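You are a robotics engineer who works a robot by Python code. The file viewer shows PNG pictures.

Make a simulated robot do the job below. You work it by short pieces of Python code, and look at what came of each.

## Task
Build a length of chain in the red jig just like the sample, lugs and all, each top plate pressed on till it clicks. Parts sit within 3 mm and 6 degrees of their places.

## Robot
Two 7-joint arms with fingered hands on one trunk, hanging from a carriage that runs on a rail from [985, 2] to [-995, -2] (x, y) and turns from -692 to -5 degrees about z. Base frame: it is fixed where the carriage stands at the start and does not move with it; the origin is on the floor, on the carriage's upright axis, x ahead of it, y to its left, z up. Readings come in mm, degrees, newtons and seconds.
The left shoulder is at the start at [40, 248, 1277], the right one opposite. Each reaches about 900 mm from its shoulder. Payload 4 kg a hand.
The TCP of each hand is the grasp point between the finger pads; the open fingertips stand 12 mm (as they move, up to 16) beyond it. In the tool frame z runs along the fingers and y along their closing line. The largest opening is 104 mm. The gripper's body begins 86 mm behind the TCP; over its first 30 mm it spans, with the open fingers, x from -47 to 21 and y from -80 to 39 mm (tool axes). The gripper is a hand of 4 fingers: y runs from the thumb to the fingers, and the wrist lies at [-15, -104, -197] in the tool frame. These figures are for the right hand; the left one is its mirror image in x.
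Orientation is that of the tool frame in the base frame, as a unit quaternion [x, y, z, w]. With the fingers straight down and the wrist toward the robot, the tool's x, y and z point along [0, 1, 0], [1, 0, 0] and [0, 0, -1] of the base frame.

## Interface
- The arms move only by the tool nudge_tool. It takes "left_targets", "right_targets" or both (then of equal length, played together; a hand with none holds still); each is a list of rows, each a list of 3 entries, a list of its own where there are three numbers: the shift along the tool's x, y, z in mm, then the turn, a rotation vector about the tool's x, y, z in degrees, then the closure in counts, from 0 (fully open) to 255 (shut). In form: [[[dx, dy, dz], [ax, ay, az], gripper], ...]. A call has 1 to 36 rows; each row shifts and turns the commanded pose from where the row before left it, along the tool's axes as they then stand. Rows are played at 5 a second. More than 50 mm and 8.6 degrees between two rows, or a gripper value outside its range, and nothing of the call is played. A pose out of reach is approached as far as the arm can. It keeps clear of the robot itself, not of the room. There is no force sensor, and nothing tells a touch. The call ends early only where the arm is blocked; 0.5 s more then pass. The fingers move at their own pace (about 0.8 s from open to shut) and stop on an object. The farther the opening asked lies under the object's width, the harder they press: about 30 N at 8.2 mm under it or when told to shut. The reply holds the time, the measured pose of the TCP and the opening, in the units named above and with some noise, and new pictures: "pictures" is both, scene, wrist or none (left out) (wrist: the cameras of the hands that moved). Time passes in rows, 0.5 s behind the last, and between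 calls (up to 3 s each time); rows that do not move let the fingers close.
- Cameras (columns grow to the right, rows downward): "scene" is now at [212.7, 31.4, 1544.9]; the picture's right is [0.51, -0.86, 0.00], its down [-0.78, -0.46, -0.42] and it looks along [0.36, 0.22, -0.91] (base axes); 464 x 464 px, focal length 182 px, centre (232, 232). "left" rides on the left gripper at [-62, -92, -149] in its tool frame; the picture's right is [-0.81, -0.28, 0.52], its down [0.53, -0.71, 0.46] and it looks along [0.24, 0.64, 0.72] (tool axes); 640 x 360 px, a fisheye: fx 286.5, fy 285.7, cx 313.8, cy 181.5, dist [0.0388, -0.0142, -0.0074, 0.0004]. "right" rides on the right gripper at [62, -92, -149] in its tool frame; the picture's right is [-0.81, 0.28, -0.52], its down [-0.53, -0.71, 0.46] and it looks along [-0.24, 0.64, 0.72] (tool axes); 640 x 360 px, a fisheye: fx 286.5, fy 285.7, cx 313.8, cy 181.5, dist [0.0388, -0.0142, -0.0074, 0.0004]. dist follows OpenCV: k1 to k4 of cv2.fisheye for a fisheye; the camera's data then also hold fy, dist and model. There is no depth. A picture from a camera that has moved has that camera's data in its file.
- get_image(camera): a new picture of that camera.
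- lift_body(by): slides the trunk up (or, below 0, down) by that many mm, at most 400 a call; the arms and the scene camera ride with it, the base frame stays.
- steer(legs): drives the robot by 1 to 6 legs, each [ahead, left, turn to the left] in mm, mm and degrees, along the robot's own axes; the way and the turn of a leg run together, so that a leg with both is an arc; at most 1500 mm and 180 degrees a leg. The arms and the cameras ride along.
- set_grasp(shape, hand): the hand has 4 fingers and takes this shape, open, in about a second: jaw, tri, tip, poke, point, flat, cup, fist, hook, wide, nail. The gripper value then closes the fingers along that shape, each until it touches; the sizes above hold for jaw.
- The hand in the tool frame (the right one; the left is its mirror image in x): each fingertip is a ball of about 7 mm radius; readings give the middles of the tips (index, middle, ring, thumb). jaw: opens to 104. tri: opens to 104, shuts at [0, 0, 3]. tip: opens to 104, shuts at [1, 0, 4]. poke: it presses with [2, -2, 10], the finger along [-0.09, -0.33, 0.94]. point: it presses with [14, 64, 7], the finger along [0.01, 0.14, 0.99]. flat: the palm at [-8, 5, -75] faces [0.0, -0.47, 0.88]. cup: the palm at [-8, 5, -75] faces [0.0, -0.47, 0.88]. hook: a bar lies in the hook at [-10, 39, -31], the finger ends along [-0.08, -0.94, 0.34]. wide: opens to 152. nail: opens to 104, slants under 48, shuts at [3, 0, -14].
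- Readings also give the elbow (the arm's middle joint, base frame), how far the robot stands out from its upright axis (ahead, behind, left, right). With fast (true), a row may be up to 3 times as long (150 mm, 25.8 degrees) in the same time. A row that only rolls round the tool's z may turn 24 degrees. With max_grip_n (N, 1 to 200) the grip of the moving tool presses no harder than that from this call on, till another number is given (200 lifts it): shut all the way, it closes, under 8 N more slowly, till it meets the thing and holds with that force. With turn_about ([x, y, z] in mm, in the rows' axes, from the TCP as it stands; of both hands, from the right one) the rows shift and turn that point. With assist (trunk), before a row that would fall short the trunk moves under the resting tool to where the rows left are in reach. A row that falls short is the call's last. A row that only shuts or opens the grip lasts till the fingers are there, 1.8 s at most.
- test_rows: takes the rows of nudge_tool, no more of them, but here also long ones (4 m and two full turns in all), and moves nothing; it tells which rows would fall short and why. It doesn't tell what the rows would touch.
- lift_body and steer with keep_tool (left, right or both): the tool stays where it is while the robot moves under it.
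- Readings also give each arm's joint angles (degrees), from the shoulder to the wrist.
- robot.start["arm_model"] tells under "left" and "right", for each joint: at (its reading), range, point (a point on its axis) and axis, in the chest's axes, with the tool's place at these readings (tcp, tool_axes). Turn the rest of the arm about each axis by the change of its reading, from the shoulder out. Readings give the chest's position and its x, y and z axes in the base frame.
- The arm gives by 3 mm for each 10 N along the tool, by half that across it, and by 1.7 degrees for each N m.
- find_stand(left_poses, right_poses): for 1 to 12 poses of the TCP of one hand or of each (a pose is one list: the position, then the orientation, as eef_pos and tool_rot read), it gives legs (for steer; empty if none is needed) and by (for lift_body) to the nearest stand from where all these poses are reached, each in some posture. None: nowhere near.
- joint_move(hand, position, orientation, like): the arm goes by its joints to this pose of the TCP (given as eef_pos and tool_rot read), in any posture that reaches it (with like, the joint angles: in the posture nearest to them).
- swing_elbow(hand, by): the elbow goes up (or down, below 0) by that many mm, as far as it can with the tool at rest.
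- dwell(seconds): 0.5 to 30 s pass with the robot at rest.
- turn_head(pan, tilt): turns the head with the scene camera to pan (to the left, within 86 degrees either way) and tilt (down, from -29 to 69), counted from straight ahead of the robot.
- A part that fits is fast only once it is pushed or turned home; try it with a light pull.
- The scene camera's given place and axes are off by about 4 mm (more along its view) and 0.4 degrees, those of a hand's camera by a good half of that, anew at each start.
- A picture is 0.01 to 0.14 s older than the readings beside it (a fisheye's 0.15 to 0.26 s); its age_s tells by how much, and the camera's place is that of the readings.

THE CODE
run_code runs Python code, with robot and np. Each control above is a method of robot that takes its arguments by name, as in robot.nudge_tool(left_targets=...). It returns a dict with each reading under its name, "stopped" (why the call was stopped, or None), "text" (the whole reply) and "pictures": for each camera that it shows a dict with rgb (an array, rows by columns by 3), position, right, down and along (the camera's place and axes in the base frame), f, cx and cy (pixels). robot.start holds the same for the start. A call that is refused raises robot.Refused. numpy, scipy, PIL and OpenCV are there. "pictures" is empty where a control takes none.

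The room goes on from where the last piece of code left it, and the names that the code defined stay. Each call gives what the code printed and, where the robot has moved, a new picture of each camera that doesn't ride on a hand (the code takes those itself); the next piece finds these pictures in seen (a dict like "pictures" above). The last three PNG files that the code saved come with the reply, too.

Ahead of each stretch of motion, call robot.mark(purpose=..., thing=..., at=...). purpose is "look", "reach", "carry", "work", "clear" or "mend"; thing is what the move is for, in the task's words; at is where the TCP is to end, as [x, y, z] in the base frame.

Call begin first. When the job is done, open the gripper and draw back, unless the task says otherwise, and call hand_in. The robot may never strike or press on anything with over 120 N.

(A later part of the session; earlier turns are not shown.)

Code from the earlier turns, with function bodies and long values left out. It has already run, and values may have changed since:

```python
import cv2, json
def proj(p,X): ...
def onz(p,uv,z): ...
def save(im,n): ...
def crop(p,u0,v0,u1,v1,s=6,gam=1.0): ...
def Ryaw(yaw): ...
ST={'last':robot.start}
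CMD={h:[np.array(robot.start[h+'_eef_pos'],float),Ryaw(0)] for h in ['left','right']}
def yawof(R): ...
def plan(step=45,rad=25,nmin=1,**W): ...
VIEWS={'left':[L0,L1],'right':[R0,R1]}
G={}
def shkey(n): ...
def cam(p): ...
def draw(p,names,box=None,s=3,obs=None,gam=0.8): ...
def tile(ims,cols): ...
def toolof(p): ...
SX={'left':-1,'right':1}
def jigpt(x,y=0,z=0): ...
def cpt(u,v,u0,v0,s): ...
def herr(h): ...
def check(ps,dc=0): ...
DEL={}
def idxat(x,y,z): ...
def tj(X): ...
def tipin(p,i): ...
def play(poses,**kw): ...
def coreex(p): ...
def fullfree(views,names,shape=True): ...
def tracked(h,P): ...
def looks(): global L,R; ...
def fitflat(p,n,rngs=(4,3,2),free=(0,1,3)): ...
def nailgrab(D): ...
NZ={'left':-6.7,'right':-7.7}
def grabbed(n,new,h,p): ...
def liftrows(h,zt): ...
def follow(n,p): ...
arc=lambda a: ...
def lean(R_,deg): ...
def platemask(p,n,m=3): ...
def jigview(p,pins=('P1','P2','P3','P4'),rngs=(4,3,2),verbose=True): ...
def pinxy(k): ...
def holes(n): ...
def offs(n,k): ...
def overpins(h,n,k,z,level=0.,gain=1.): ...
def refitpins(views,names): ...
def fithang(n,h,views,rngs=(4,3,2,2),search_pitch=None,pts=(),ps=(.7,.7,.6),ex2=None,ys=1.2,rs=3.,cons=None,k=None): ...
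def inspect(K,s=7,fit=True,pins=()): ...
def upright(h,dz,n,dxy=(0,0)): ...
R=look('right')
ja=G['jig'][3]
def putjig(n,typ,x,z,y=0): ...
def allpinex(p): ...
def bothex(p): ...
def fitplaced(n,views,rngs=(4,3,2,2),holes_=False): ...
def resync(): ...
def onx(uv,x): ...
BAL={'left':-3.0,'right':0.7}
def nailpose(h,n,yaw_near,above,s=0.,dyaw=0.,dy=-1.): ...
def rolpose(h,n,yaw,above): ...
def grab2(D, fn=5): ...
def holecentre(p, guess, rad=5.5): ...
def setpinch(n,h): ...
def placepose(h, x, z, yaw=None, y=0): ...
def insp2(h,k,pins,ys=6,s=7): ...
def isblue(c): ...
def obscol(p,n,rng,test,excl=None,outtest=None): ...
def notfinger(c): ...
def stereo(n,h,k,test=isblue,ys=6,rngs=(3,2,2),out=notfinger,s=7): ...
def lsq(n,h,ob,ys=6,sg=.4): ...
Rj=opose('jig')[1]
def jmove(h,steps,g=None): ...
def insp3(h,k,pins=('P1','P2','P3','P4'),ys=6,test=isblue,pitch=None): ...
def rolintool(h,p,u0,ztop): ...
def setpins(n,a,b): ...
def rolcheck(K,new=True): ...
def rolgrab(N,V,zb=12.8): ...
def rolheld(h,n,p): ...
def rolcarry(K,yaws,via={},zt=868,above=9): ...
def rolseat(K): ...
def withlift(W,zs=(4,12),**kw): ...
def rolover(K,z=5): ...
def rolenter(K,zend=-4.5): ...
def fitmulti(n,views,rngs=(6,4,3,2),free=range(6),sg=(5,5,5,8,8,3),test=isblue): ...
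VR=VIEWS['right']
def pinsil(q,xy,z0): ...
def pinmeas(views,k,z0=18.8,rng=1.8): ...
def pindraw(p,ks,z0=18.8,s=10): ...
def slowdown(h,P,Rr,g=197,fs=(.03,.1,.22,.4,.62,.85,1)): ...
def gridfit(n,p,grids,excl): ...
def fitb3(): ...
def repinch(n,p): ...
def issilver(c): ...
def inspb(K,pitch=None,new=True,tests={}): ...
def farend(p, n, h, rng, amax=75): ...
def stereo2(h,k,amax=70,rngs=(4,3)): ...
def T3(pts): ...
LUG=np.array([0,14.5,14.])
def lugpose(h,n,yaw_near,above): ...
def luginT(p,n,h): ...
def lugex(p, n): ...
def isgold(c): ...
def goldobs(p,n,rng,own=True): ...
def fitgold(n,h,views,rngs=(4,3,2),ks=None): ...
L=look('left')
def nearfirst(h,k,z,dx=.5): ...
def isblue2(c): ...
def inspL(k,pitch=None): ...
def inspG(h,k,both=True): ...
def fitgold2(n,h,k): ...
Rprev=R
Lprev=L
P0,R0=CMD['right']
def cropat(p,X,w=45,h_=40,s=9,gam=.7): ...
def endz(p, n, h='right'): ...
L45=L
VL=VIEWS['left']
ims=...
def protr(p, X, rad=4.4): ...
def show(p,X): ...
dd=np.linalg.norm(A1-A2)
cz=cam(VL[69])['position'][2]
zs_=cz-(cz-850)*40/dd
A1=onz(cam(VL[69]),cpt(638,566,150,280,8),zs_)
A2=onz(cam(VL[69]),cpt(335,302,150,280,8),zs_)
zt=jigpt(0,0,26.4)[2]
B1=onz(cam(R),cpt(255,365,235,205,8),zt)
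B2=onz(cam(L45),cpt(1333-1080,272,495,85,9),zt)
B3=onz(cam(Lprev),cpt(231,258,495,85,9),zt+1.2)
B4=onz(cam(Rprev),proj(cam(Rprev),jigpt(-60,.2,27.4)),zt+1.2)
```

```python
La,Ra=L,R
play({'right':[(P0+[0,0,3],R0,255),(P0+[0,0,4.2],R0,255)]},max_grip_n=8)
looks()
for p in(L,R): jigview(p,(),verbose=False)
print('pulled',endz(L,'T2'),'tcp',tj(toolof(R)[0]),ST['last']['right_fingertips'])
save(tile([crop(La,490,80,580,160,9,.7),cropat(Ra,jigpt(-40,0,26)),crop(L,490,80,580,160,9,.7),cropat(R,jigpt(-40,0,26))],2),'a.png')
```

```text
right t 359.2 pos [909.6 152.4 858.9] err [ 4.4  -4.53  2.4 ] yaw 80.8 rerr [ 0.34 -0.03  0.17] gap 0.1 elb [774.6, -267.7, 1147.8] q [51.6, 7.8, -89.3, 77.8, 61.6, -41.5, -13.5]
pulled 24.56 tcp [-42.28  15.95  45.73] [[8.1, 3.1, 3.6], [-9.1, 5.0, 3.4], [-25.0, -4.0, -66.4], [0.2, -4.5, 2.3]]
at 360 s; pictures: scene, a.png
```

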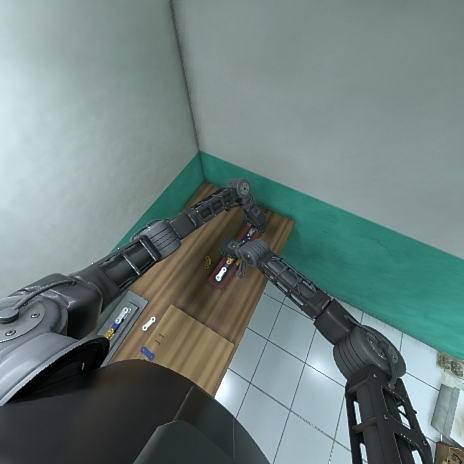

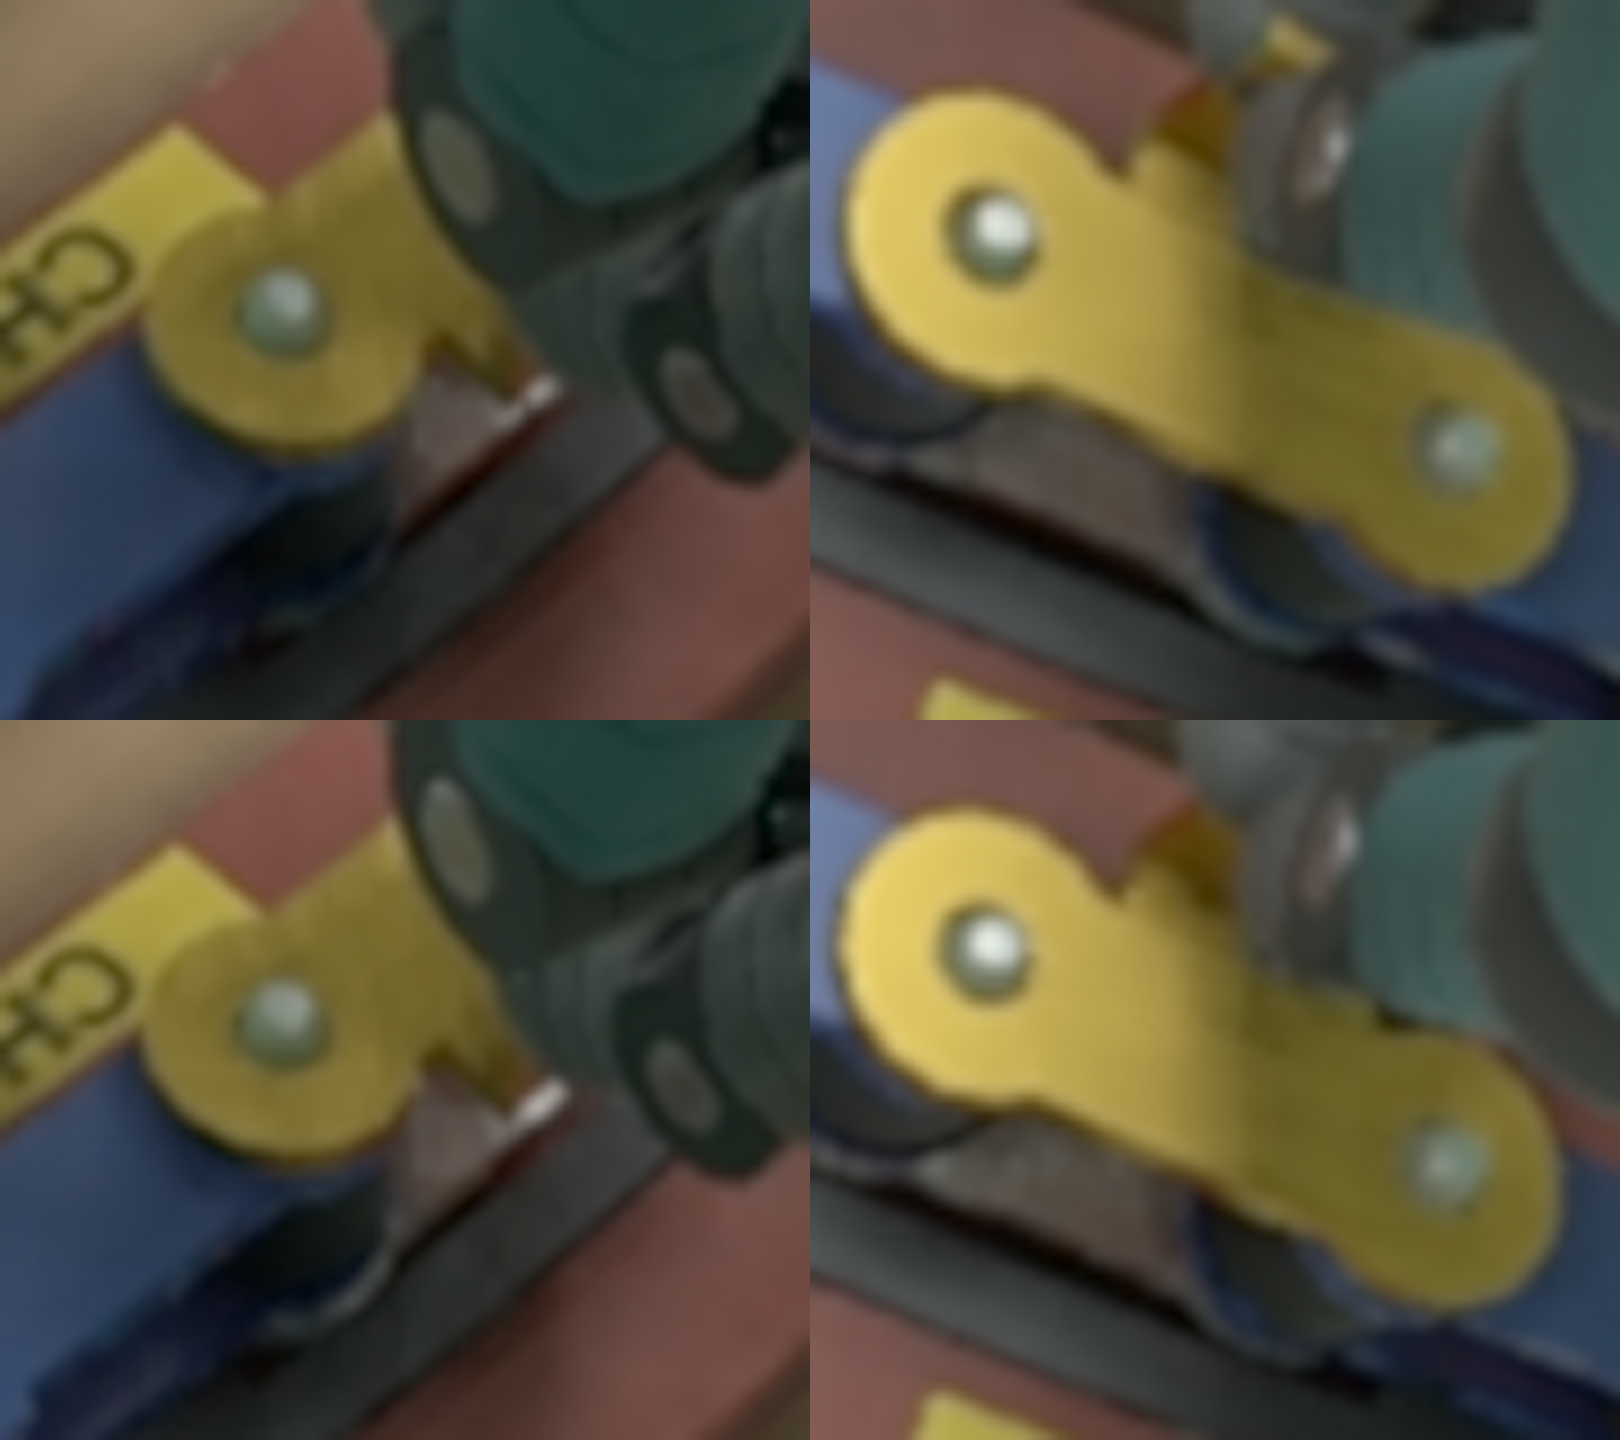

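```python
robot.mark(purpose='clear',thing='gold lug plate on pins 2 and 3',at=(P0+[0,0,28]).tolist())
play({'right':[(P0+[0,0,2],R0,255),(P0+[0,0,2],R0,200),(P0+[0,0,10],R0,195),(P0+[0,0,22],R0,195),(P0+[0,0,30],R0,195)]},max_grip_n=5)
looks()
for p in(L,R): jigview(p,(),verbose=False)
print('after',endz(L,'T2'));save(np.vstack([crop(L,380,60,640,260,4,.7),crop(R,120,170,400,350,4,.7)[:,:1040]]),'a.png')
G['T2'][2]=jigpt(0,0,23.9)[2]
Pl,Rl=nailpose('left','b3',-3,50,dyaw=-27);Pr,Rr=nailpose('right','t2',77,55);print(Pl,yawof(Rl),Pr,yawof(Rr),ST['last']['chest position'])
```

```text
right t 362.0 pos [908.5 153.6 886.4] err [ 3.3  -3.33  4.1 ] yaw 80.8 rerr [ 0.34 -0.03  0.17] gap 24.6 elb [783.1, -277.1, 1153.7] q [53.2, 9.0, -88.1, 81.8, 61.0, -44.4, -10.9]
after 24.24
[445.52 238.76 852.36] -29.933714583474625 [521.46 302.14 847.3 ] 76.85465201842597 [489.5, 1.3, 1347.0]
at 362 s; pictures: scene, a.png
```

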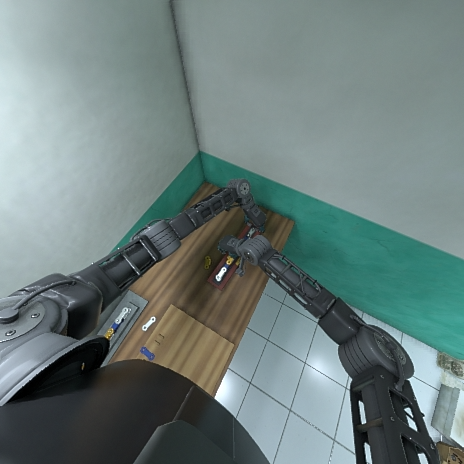

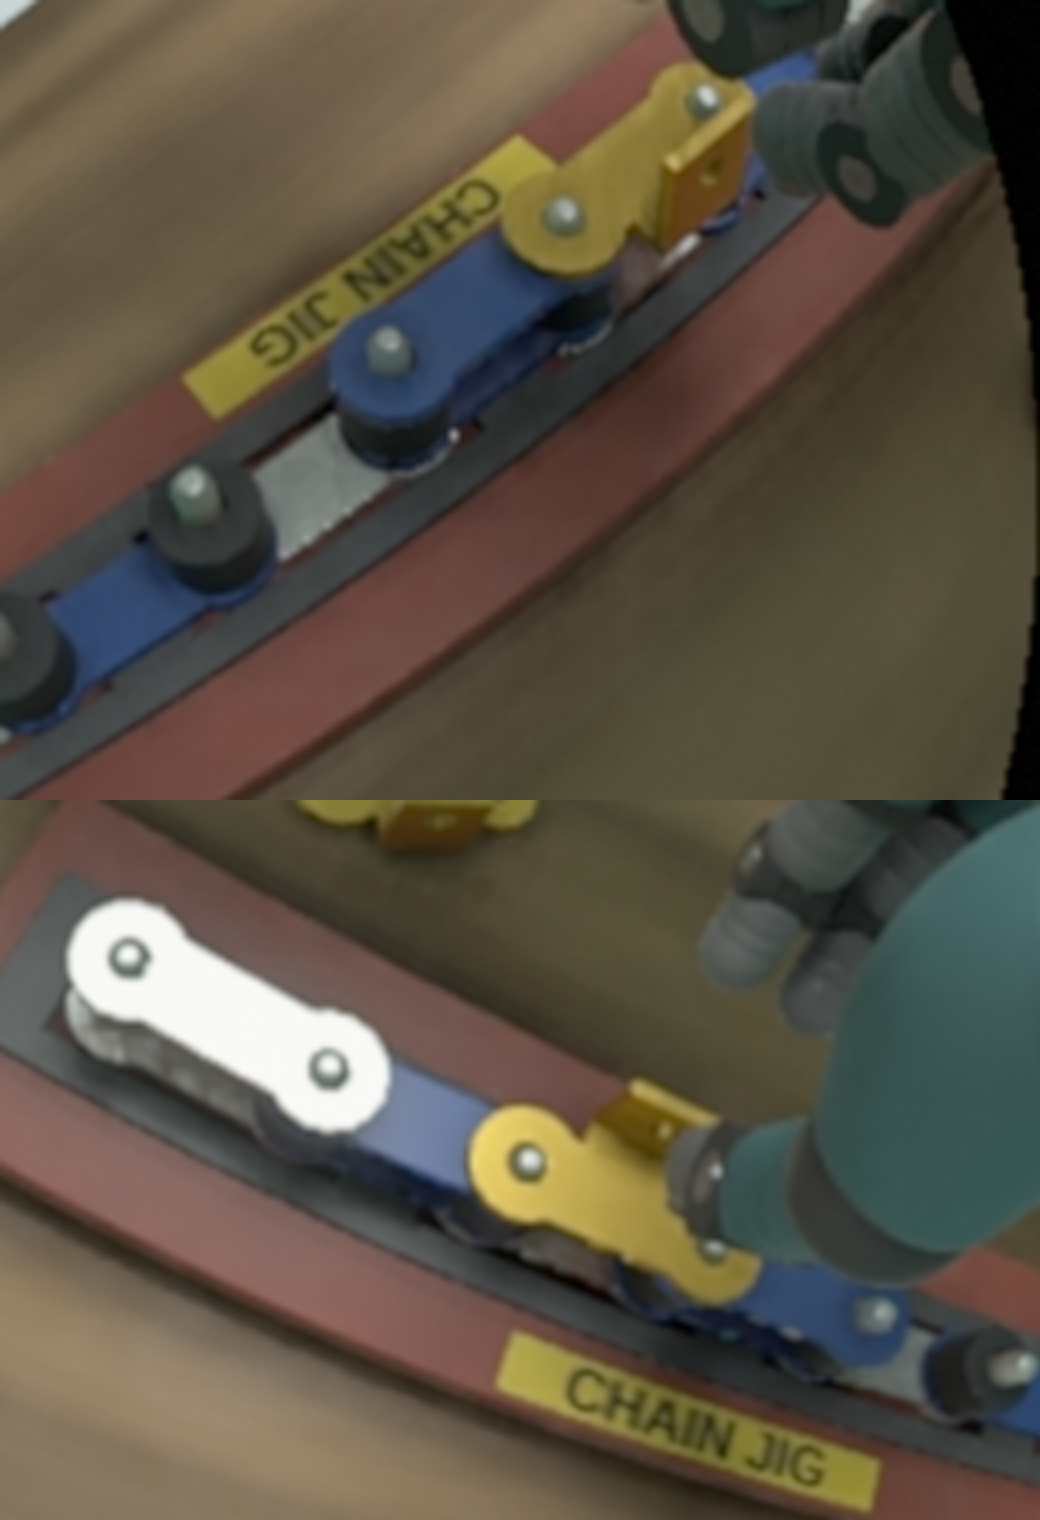

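```python
import inspect as _insp
S=robot.get_image(camera='scene')['pictures']['scene'];save(crop(S,0,0,464,464,2),'s.png')
save(tile([crop(L,0,0,640,360,2),crop(R,0,0,640,360,2)],1),'a.png')
print(ST['last']['text'][:2500]); print(DEL,NZ,BAL,LUG,SX)
```

```text
t: 362.5
left_eef_pos: [1081.4, 117.4, 856.2]
left_tool_rot: [0.998, -0.065, 0.002, -0.003]
left_finger_gap: 22.8
left_shape: nail
left_fingertips: [[-1.7, 18.9, -13.8], [9.7, -4.1, -47.1], [25.1, -6.9, -55.2], [-2.9, -18.6, -15.4]]
left_joint angles: [42.6, 14.2, -35.5, 48.3, 70.2, -77.6, -87.4]
left_elbow: [773.3, 302.8, 1129.0]
right_eef_pos: [908.5, 153.6, 886.2]
right_tool_rot: [0.08, 0.997, 0.003, 0.0]
right_finger_gap: 24.6
right_shape: tri
right_fingertips: [[7.7, 18.8, 4.2], [-8.0, 20.4, 4.0], [-25.0, -7.4, -54.5], [-0.4, -20.2, 3.4]]
right_joint angles: [53.2, 9.0, -88.1, 81.8, 61.1, -44.4, -11.0]
right_elbow: [783.1, -277.1, 1153.7]
trunk travel left (down, up): [-469.0, 294.0]
robot x, y, heading: [490.0, 5.4, -1.8]
stands out: [656.0, 94.0, 387.0, 332.0]
chest position: [489.5, 1.3, 1347.0]
chest axes: [[0.9995, -0.0323, 0.0], [0.0323, 0.9995, 0.0], [0.0, 0.0, 1.0]]
head pan, tilt: [30.8, 64.9]
{'left': array([-0.65, -0.6 ,  0.01]), 'right': array([-0.89, -0.96,  0.06])} {'left': -6.7, 'right': -7.7} {'left': -3.0, 'right': 0.3} [ 0.  14.5 14. ] {'left': -1, 'right': 1}
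at 362 s; pictures: s.png, a.png
```

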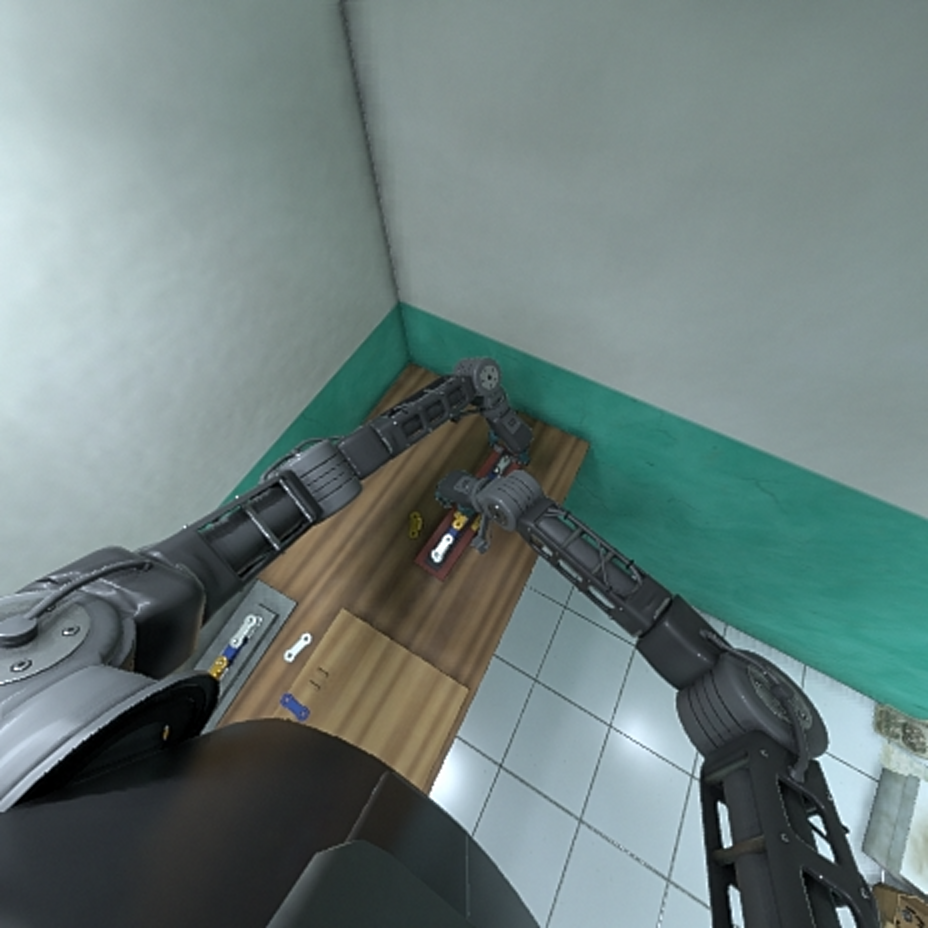

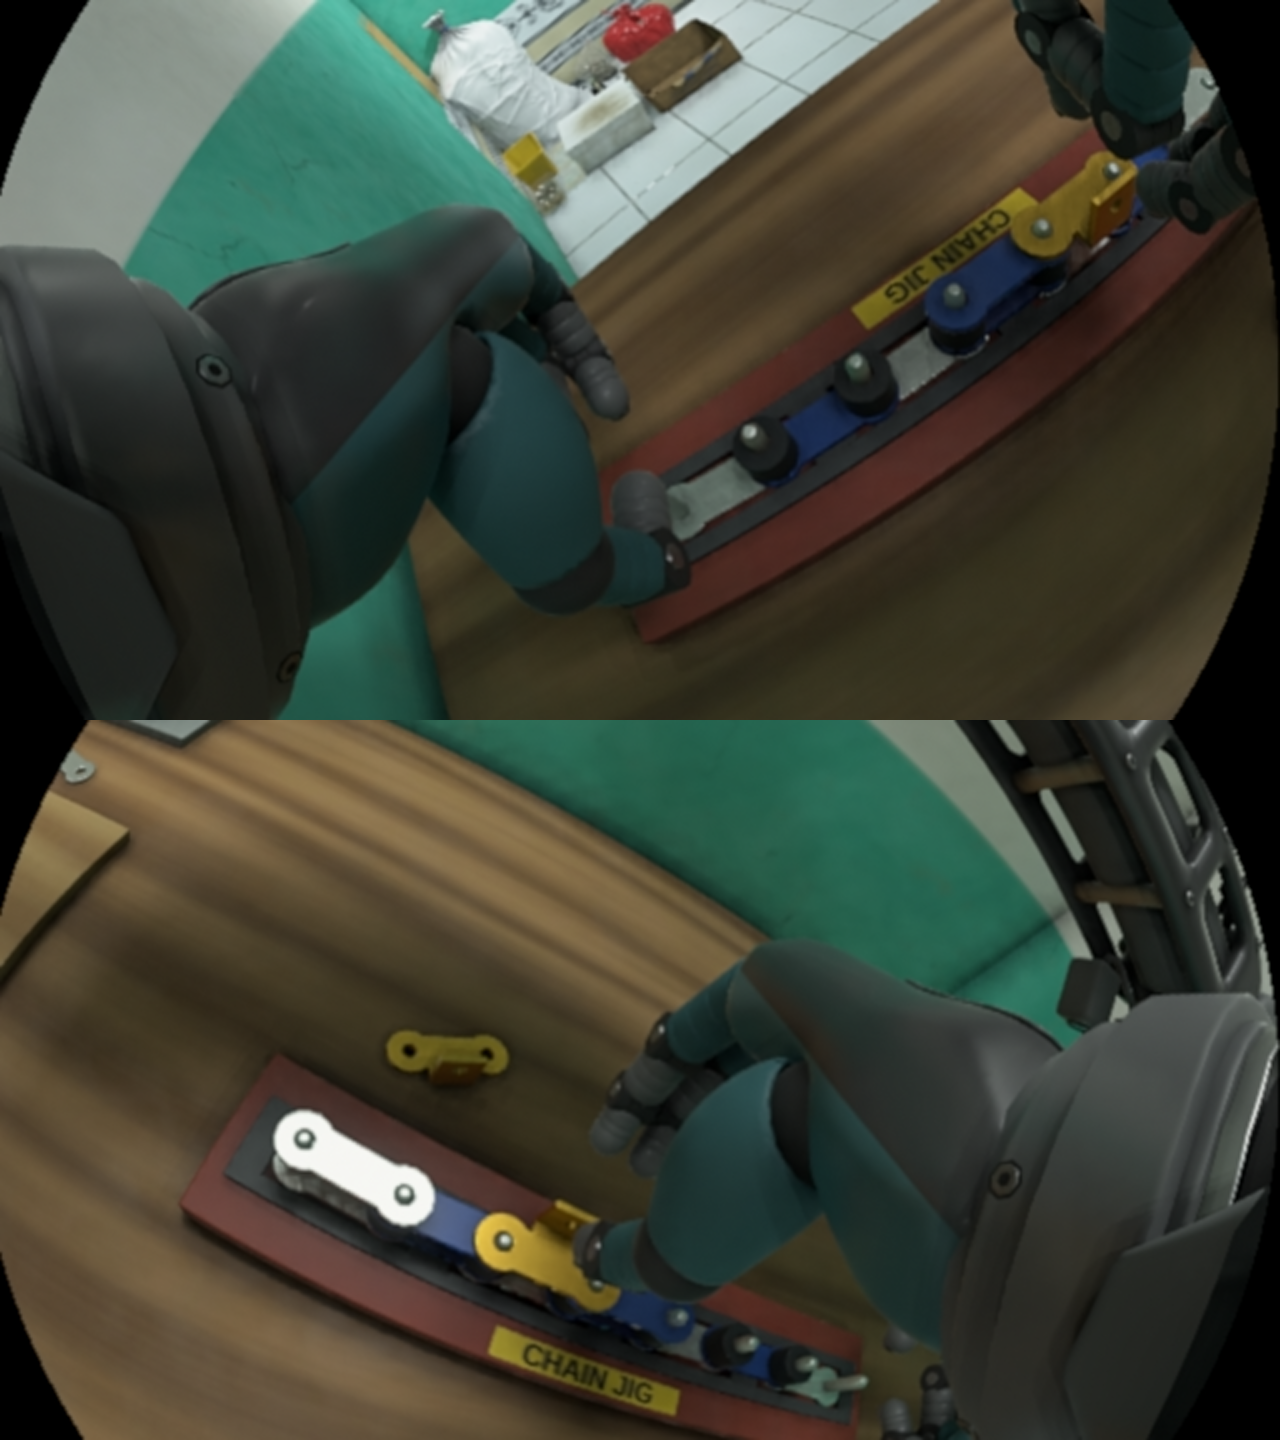

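```python
print(G[shkey('T1')],herr('right'),herr('left'))
h='right';Rr=Ryaw(ja+90)
TH=np.array([-.4,-16.3,3.3])+DEL[h]   # thumb's middle at closure 215
def thumbon(h,x,z,Rr,y=.3): return jigpt(x,y,z+8)-Rr@(np.array([-.4*SX[h],-16.3,3.3])+DEL[h])-herr(h)
P=thumbon(h,-120,27.6+6,Rr);print(P,CMD[h][0])
robot.mark(purpose='reach',thing='top plate',at=P.round(0).tolist())
P0=CMD[h][0]
ps=plan(step=22,rad=15,nmin=5,right=[(np.array([P[0]+12,P[1]-1,P0[2]-2]),Rr,215),(P,Rr,215)])
check(ps)
```

```text
[ 1.   40.   10.39  8.09  3.73  2.31  0.  ] [ 2.47 -4.66  3.6 ] [-0.92 -4.52 -2.14]
[826.53 165.47 855.06] [905.2  156.93 882.3 ]
left q [ 45.  11. -36.  44.  70. -78. -90.] elb [775.0, 296.0, 1138.0] max elbow y 296.0 ikerr 0.0
right q [ 48.  11. -92.  90.  49. -44.  -2.] elb [769.0, -279.0, 1128.0] max elbow y -276.0 ikerr 0.0
rows 6 clear [ 72.  77.  81.  89.  99. 104.]
every row is in reach
at 362 s; pictures: scene
```

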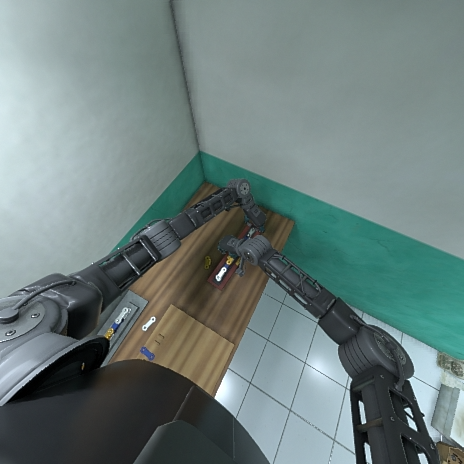

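```python
play(ps,max_grip_n=30);looks()
for p in (L,R): jigview(p,(),verbose=True)
print('thumb',tipin(R,3),'index',tipin(R,0),R['rd']['right_fingertips'],herr('right'))
X=jigpt(-120,0,27)
save(tile([cropat(R,X,70,50,6),cropat(L,X,70,50,6)],2),'a.png')
```

```text
right t 364.0 pos [830.4 162.2 858.1] err [ 3.87 -3.27  3.04] yaw 85.2 rerr [ 0.57 -0.14  0.35] gap 14.3 elb [765.2, -282.4, 1133.1] q [49.1, 10.2, -93.2, 89.3, 51.9, -43.1, -4.5]
v_left110 [-0.81 -0.48  0.35 -0.01  0.06  0.07] sd [0.47 0.45 0.81] {'jig': (66, 0.09)}
v_right116 [-0.45 -0.79  0.56 -0.01  0.01 -0.04] sd [0.36 0.39 0.46] {'jig': (63, 0.13)}
thumb [-118.85   -0.34   41.28] index [-127.38   30.8    40.84] [[8.1, 14.7, 4.0], [-9.0, 15.1, 3.7], [-24.9, -7.5, -56.2], [-0.2, -16.5, 3.3]] [ 3.64 -5.25  3.44]
at 365 s; pictures: scene, a.png
```

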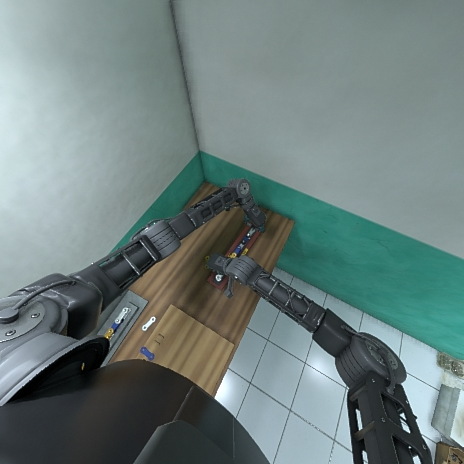

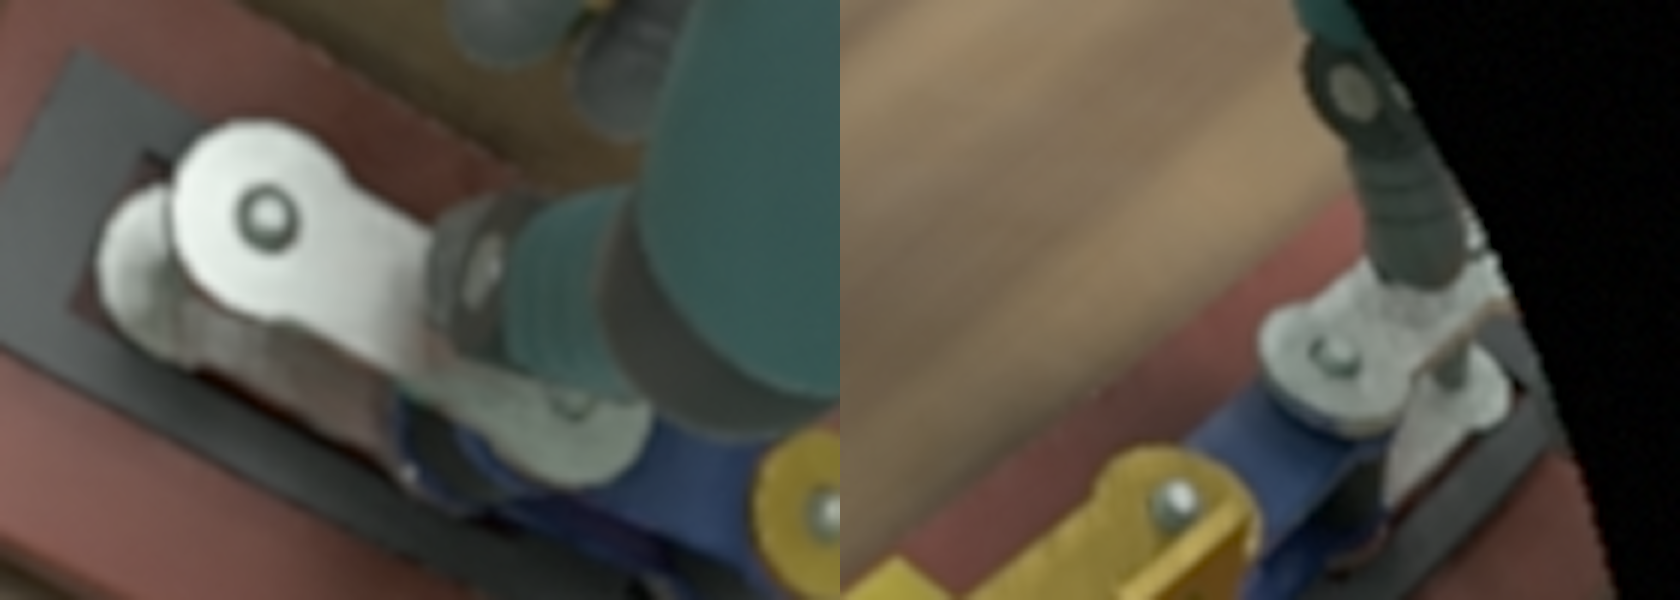

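```python
Rb,Lb=R,L
ps=jmove('right',[(-1,.6,-4.5),(-1,.6,-8.5),(-1,.6,-13),(-1,.6,-17.5),(-1,.6,-17.5)])
robot.mark(purpose='work',thing='top plate',at=(ps[-1][0]+herr('right')+[0,0,10]).round(0).tolist())
play({'right':ps},max_grip_n=30);looks()
for p in (L,R): jigview(p,(),verbose=False)
print('thumb',tipin(R,3),R['rd']['right_fingertips'],herr('right'))
X=jigpt(-120,0,27)
save(tile([cropat(Rb,X,70,50,6),cropat(Lb,X,70,50,6),cropat(R,X,70,50,6),cropat(L,X,70,50,6)],2),'a.png')
```

```text
right t 365.7 pos [832.  164.9 852.7] err [ 6.42 -1.26 15.14] yaw 85.1 rerr [ 0.11 -0.12  0.24] gap 16.2 elb [763.3, -279.5, 1128.6] q [48.6, 9.2, -93.3, 87.9, 51.8, -42.9, -4.8]
thumb [-120.08    2.57   36.87] [[8.1, 14.7, 4.0], [-9.0, 15.1, 3.7], [-24.9, -7.5, -56.2], [0.8, -17.0, 2.4]] [ 4.69 -2.49 15.47]
at 366 s; pictures: scene, a.png
```

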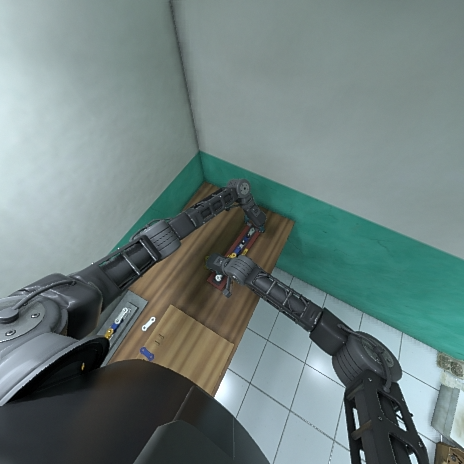

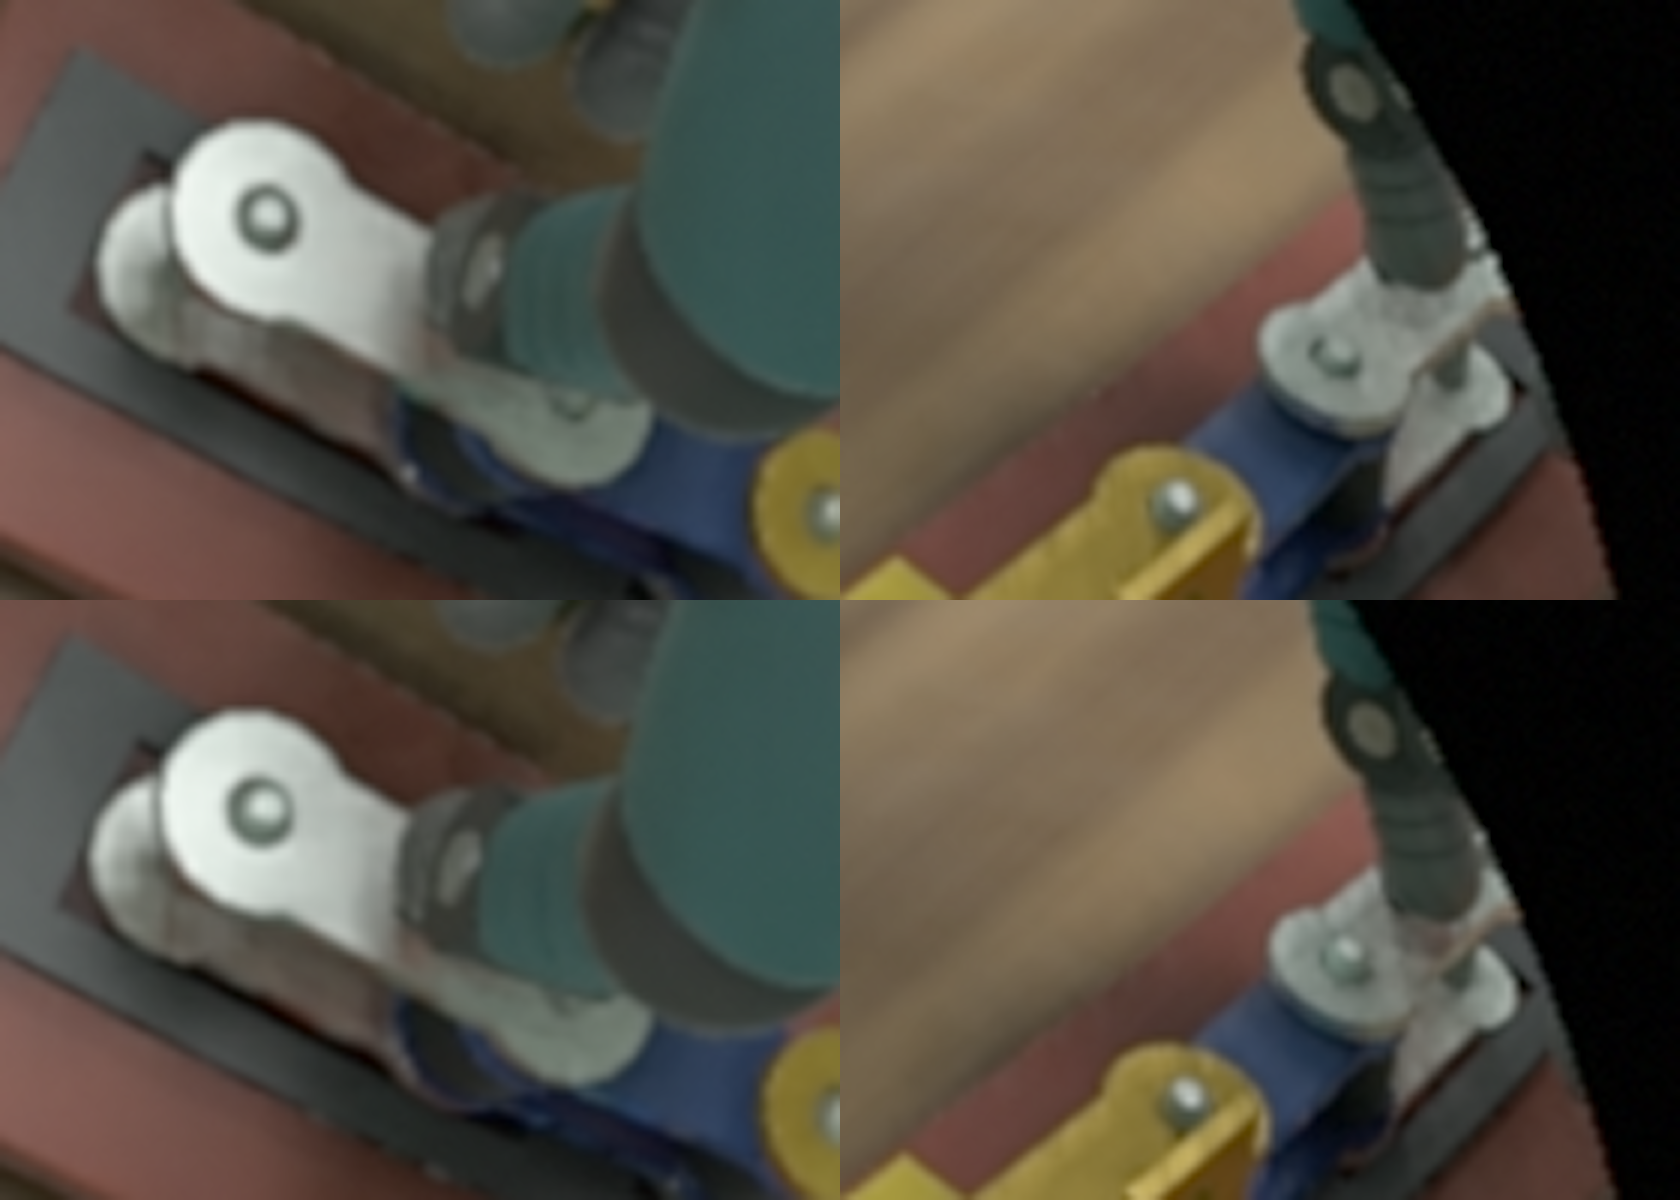

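```python
def topat(k,z=26.4): t=tj(pinxy(k));return jigpt(t[0],t[1],z)
save(tile([show(Rb,topat(0,27.4)),show(R,topat(0)),show(Lb,topat(1,27.4)),show(L,topat(1)),show(L,topat(2)),show(L,topat(3))],6),'b.png')
g0=G['T1'].copy()
for V_ in ([Rb,Lb],[R,L]):
    G['T1'][:]=g0;ob=fitplaced('T1',V_)
    print([tj(x) for x in holes('T1')])
save(tile([draw(R,['T1'],None,7,ob),draw(L,['T1'],None,7,ob)],2),'a.png')
```

```text
T1 jig (array([-120.27,   -0.34,   25.97]), np.float64(-0.4356462487629784), array([0.25, 1.41])) sd [0.27 0.17 0.25 0.52 0.91 2.48] [(24, 0.1), (25, 0.08)]
[array([-140.27,   -0.19,   26.06]), array([-100.27,   -0.5 ,   25.88])]
T1 jig (array([-120.79,   -0.08,   24.93]), np.float64(-0.8055004634128409), array([1.4 , 0.25])) sd [0.3  0.21 0.32 0.61 1.11 2.44] [(21, 0.08), (23, 0.18)]
[array([-140.78,    0.2 ,   25.42]), array([-100.79,   -0.36,   24.44])]
at 366 s; pictures: b.png, a.png
```

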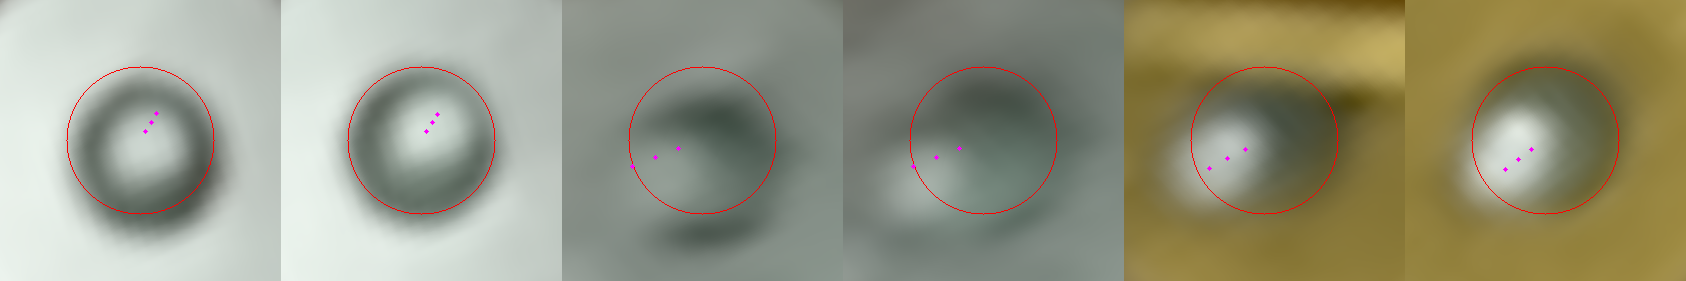

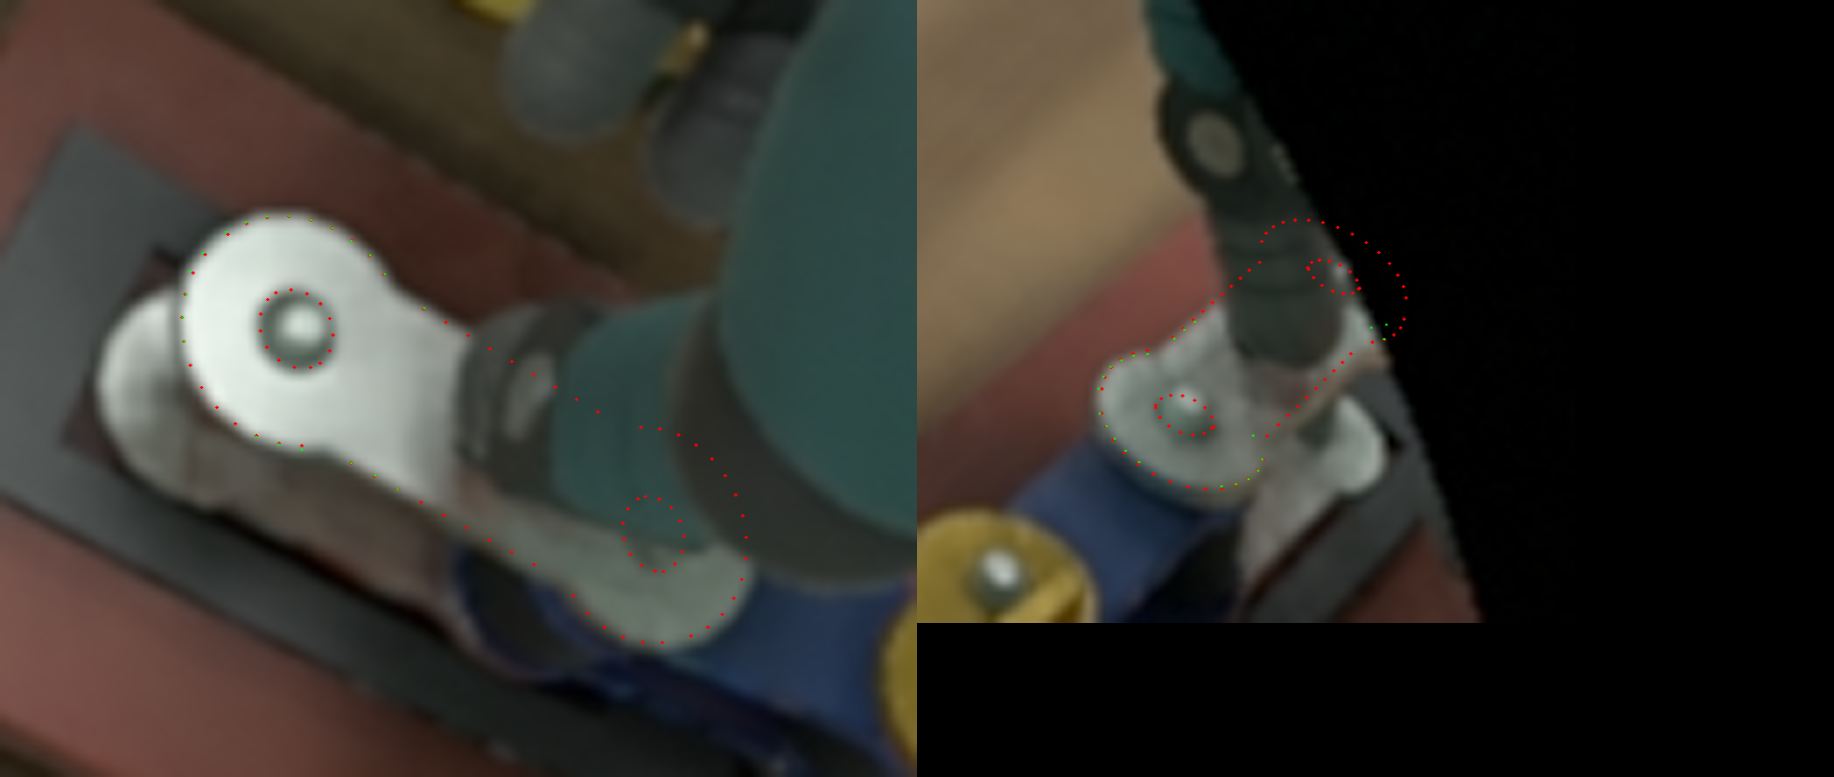

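```python
Rp,Lp_=R,L
P0,R0=CMD['right']
rows=[((0,0,9),215),((0,-1,16),205),((0,-8,19),190),((0,-15,16),190),((0,-15.8,8),190),((0,-15.8,.5),190),((0,-15.8,.5),190)]
ps=[(P0+Rj@np.array(d,float),R0,g) for d,g in rows]
robot.mark(purpose='work',thing='top plate',at=(ps[-1][0]+[3.6,-5,3.4]).round(0).tolist())
play({'right':ps},max_grip_n=30);looks()
for p in (L,R): jigview(p,(),verbose=False)
print([tipin(R,i) for i in (0,1,3)],herr('right'))
X=jigpt(-120,0,27)
save(tile([cropat(R,X,70,50,6),cropat(L,X,70,50,6)],2),'a.png')
```

```text
right t 368.0 pos [828.  146.7 841.9] err [ 3.84 -3.72  3.84] yaw 85.2 rerr [ 0.57 -0.14  0.35] gap 25.8 elb [759.8, -290.5, 1127.0] q [47.6, 12.1, -93.5, 89.5, 51.4, -41.5, -5.9]
[array([-128.84,   22.05,   24.46]), array([-112.44,   21.85,   24.8 ]), array([-120.49,  -18.41,   26.46])] [ 3.1  -4.06  4.52]
at 368 s; pictures: scene, a.png
```

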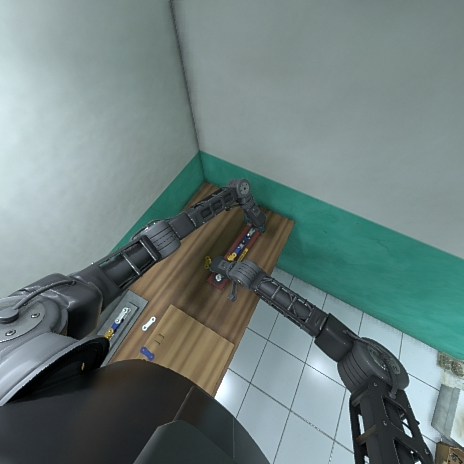

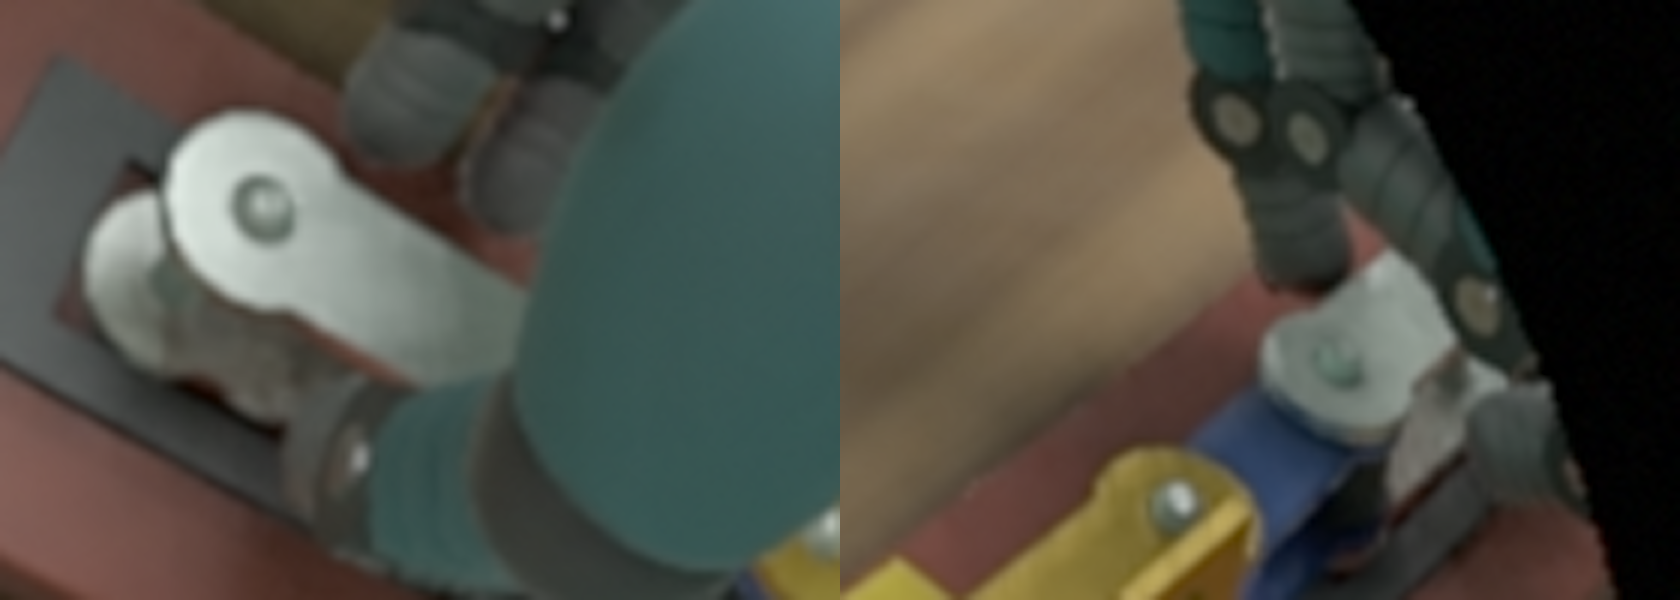

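```python
Rq,Lq=R,L
P0,R0=CMD['right']
rows=[((0.3,-1.7,-3.5),190),((0.3,-1.7,-3.5),190),((0.3,-1.7,-3.5),255)]
ps=[(P0+Rj@np.array(d,float),R0,g) for d,g in rows]
robot.mark(purpose='work',thing='top plate',at=(ps[-1][0]+herr('right')).round(0).tolist())
play({'right':ps},max_grip_n=6);looks();Rs,Ls=R,L
for p in (L,R): jigview(p,(),verbose=False)
print([tipin(R,i) for i in (0,1,3)],herr('right'))
X=jigpt(-120,0,27)
save(tile([cropat(Rq,X,70,50,6),cropat(Lq,X,70,50,6),cropat(R,X,70,50,6),cropat(L,X,70,50,6)],2),'a.png')
```

```text
right t 370.3 pos [827.9 145.7 839.6] err [ 3.59 -3.    5.04] yaw 85.1 rerr [ 0.33 -0.24  0.24] gap 5.3 elb [756.8, -295.1, 1124.1] q [47.4, 12.2, -93.7, 89.1, 51.4, -41.2, -6.2]
[array([-129.69,    4.86,   22.1 ]), array([-112.51,    7.27,   22.59]), array([-121.43,   -6.51,   24.64])] [ 1.99 -3.54  5.2 ]
at 373 s; pictures: scene, a.png
```

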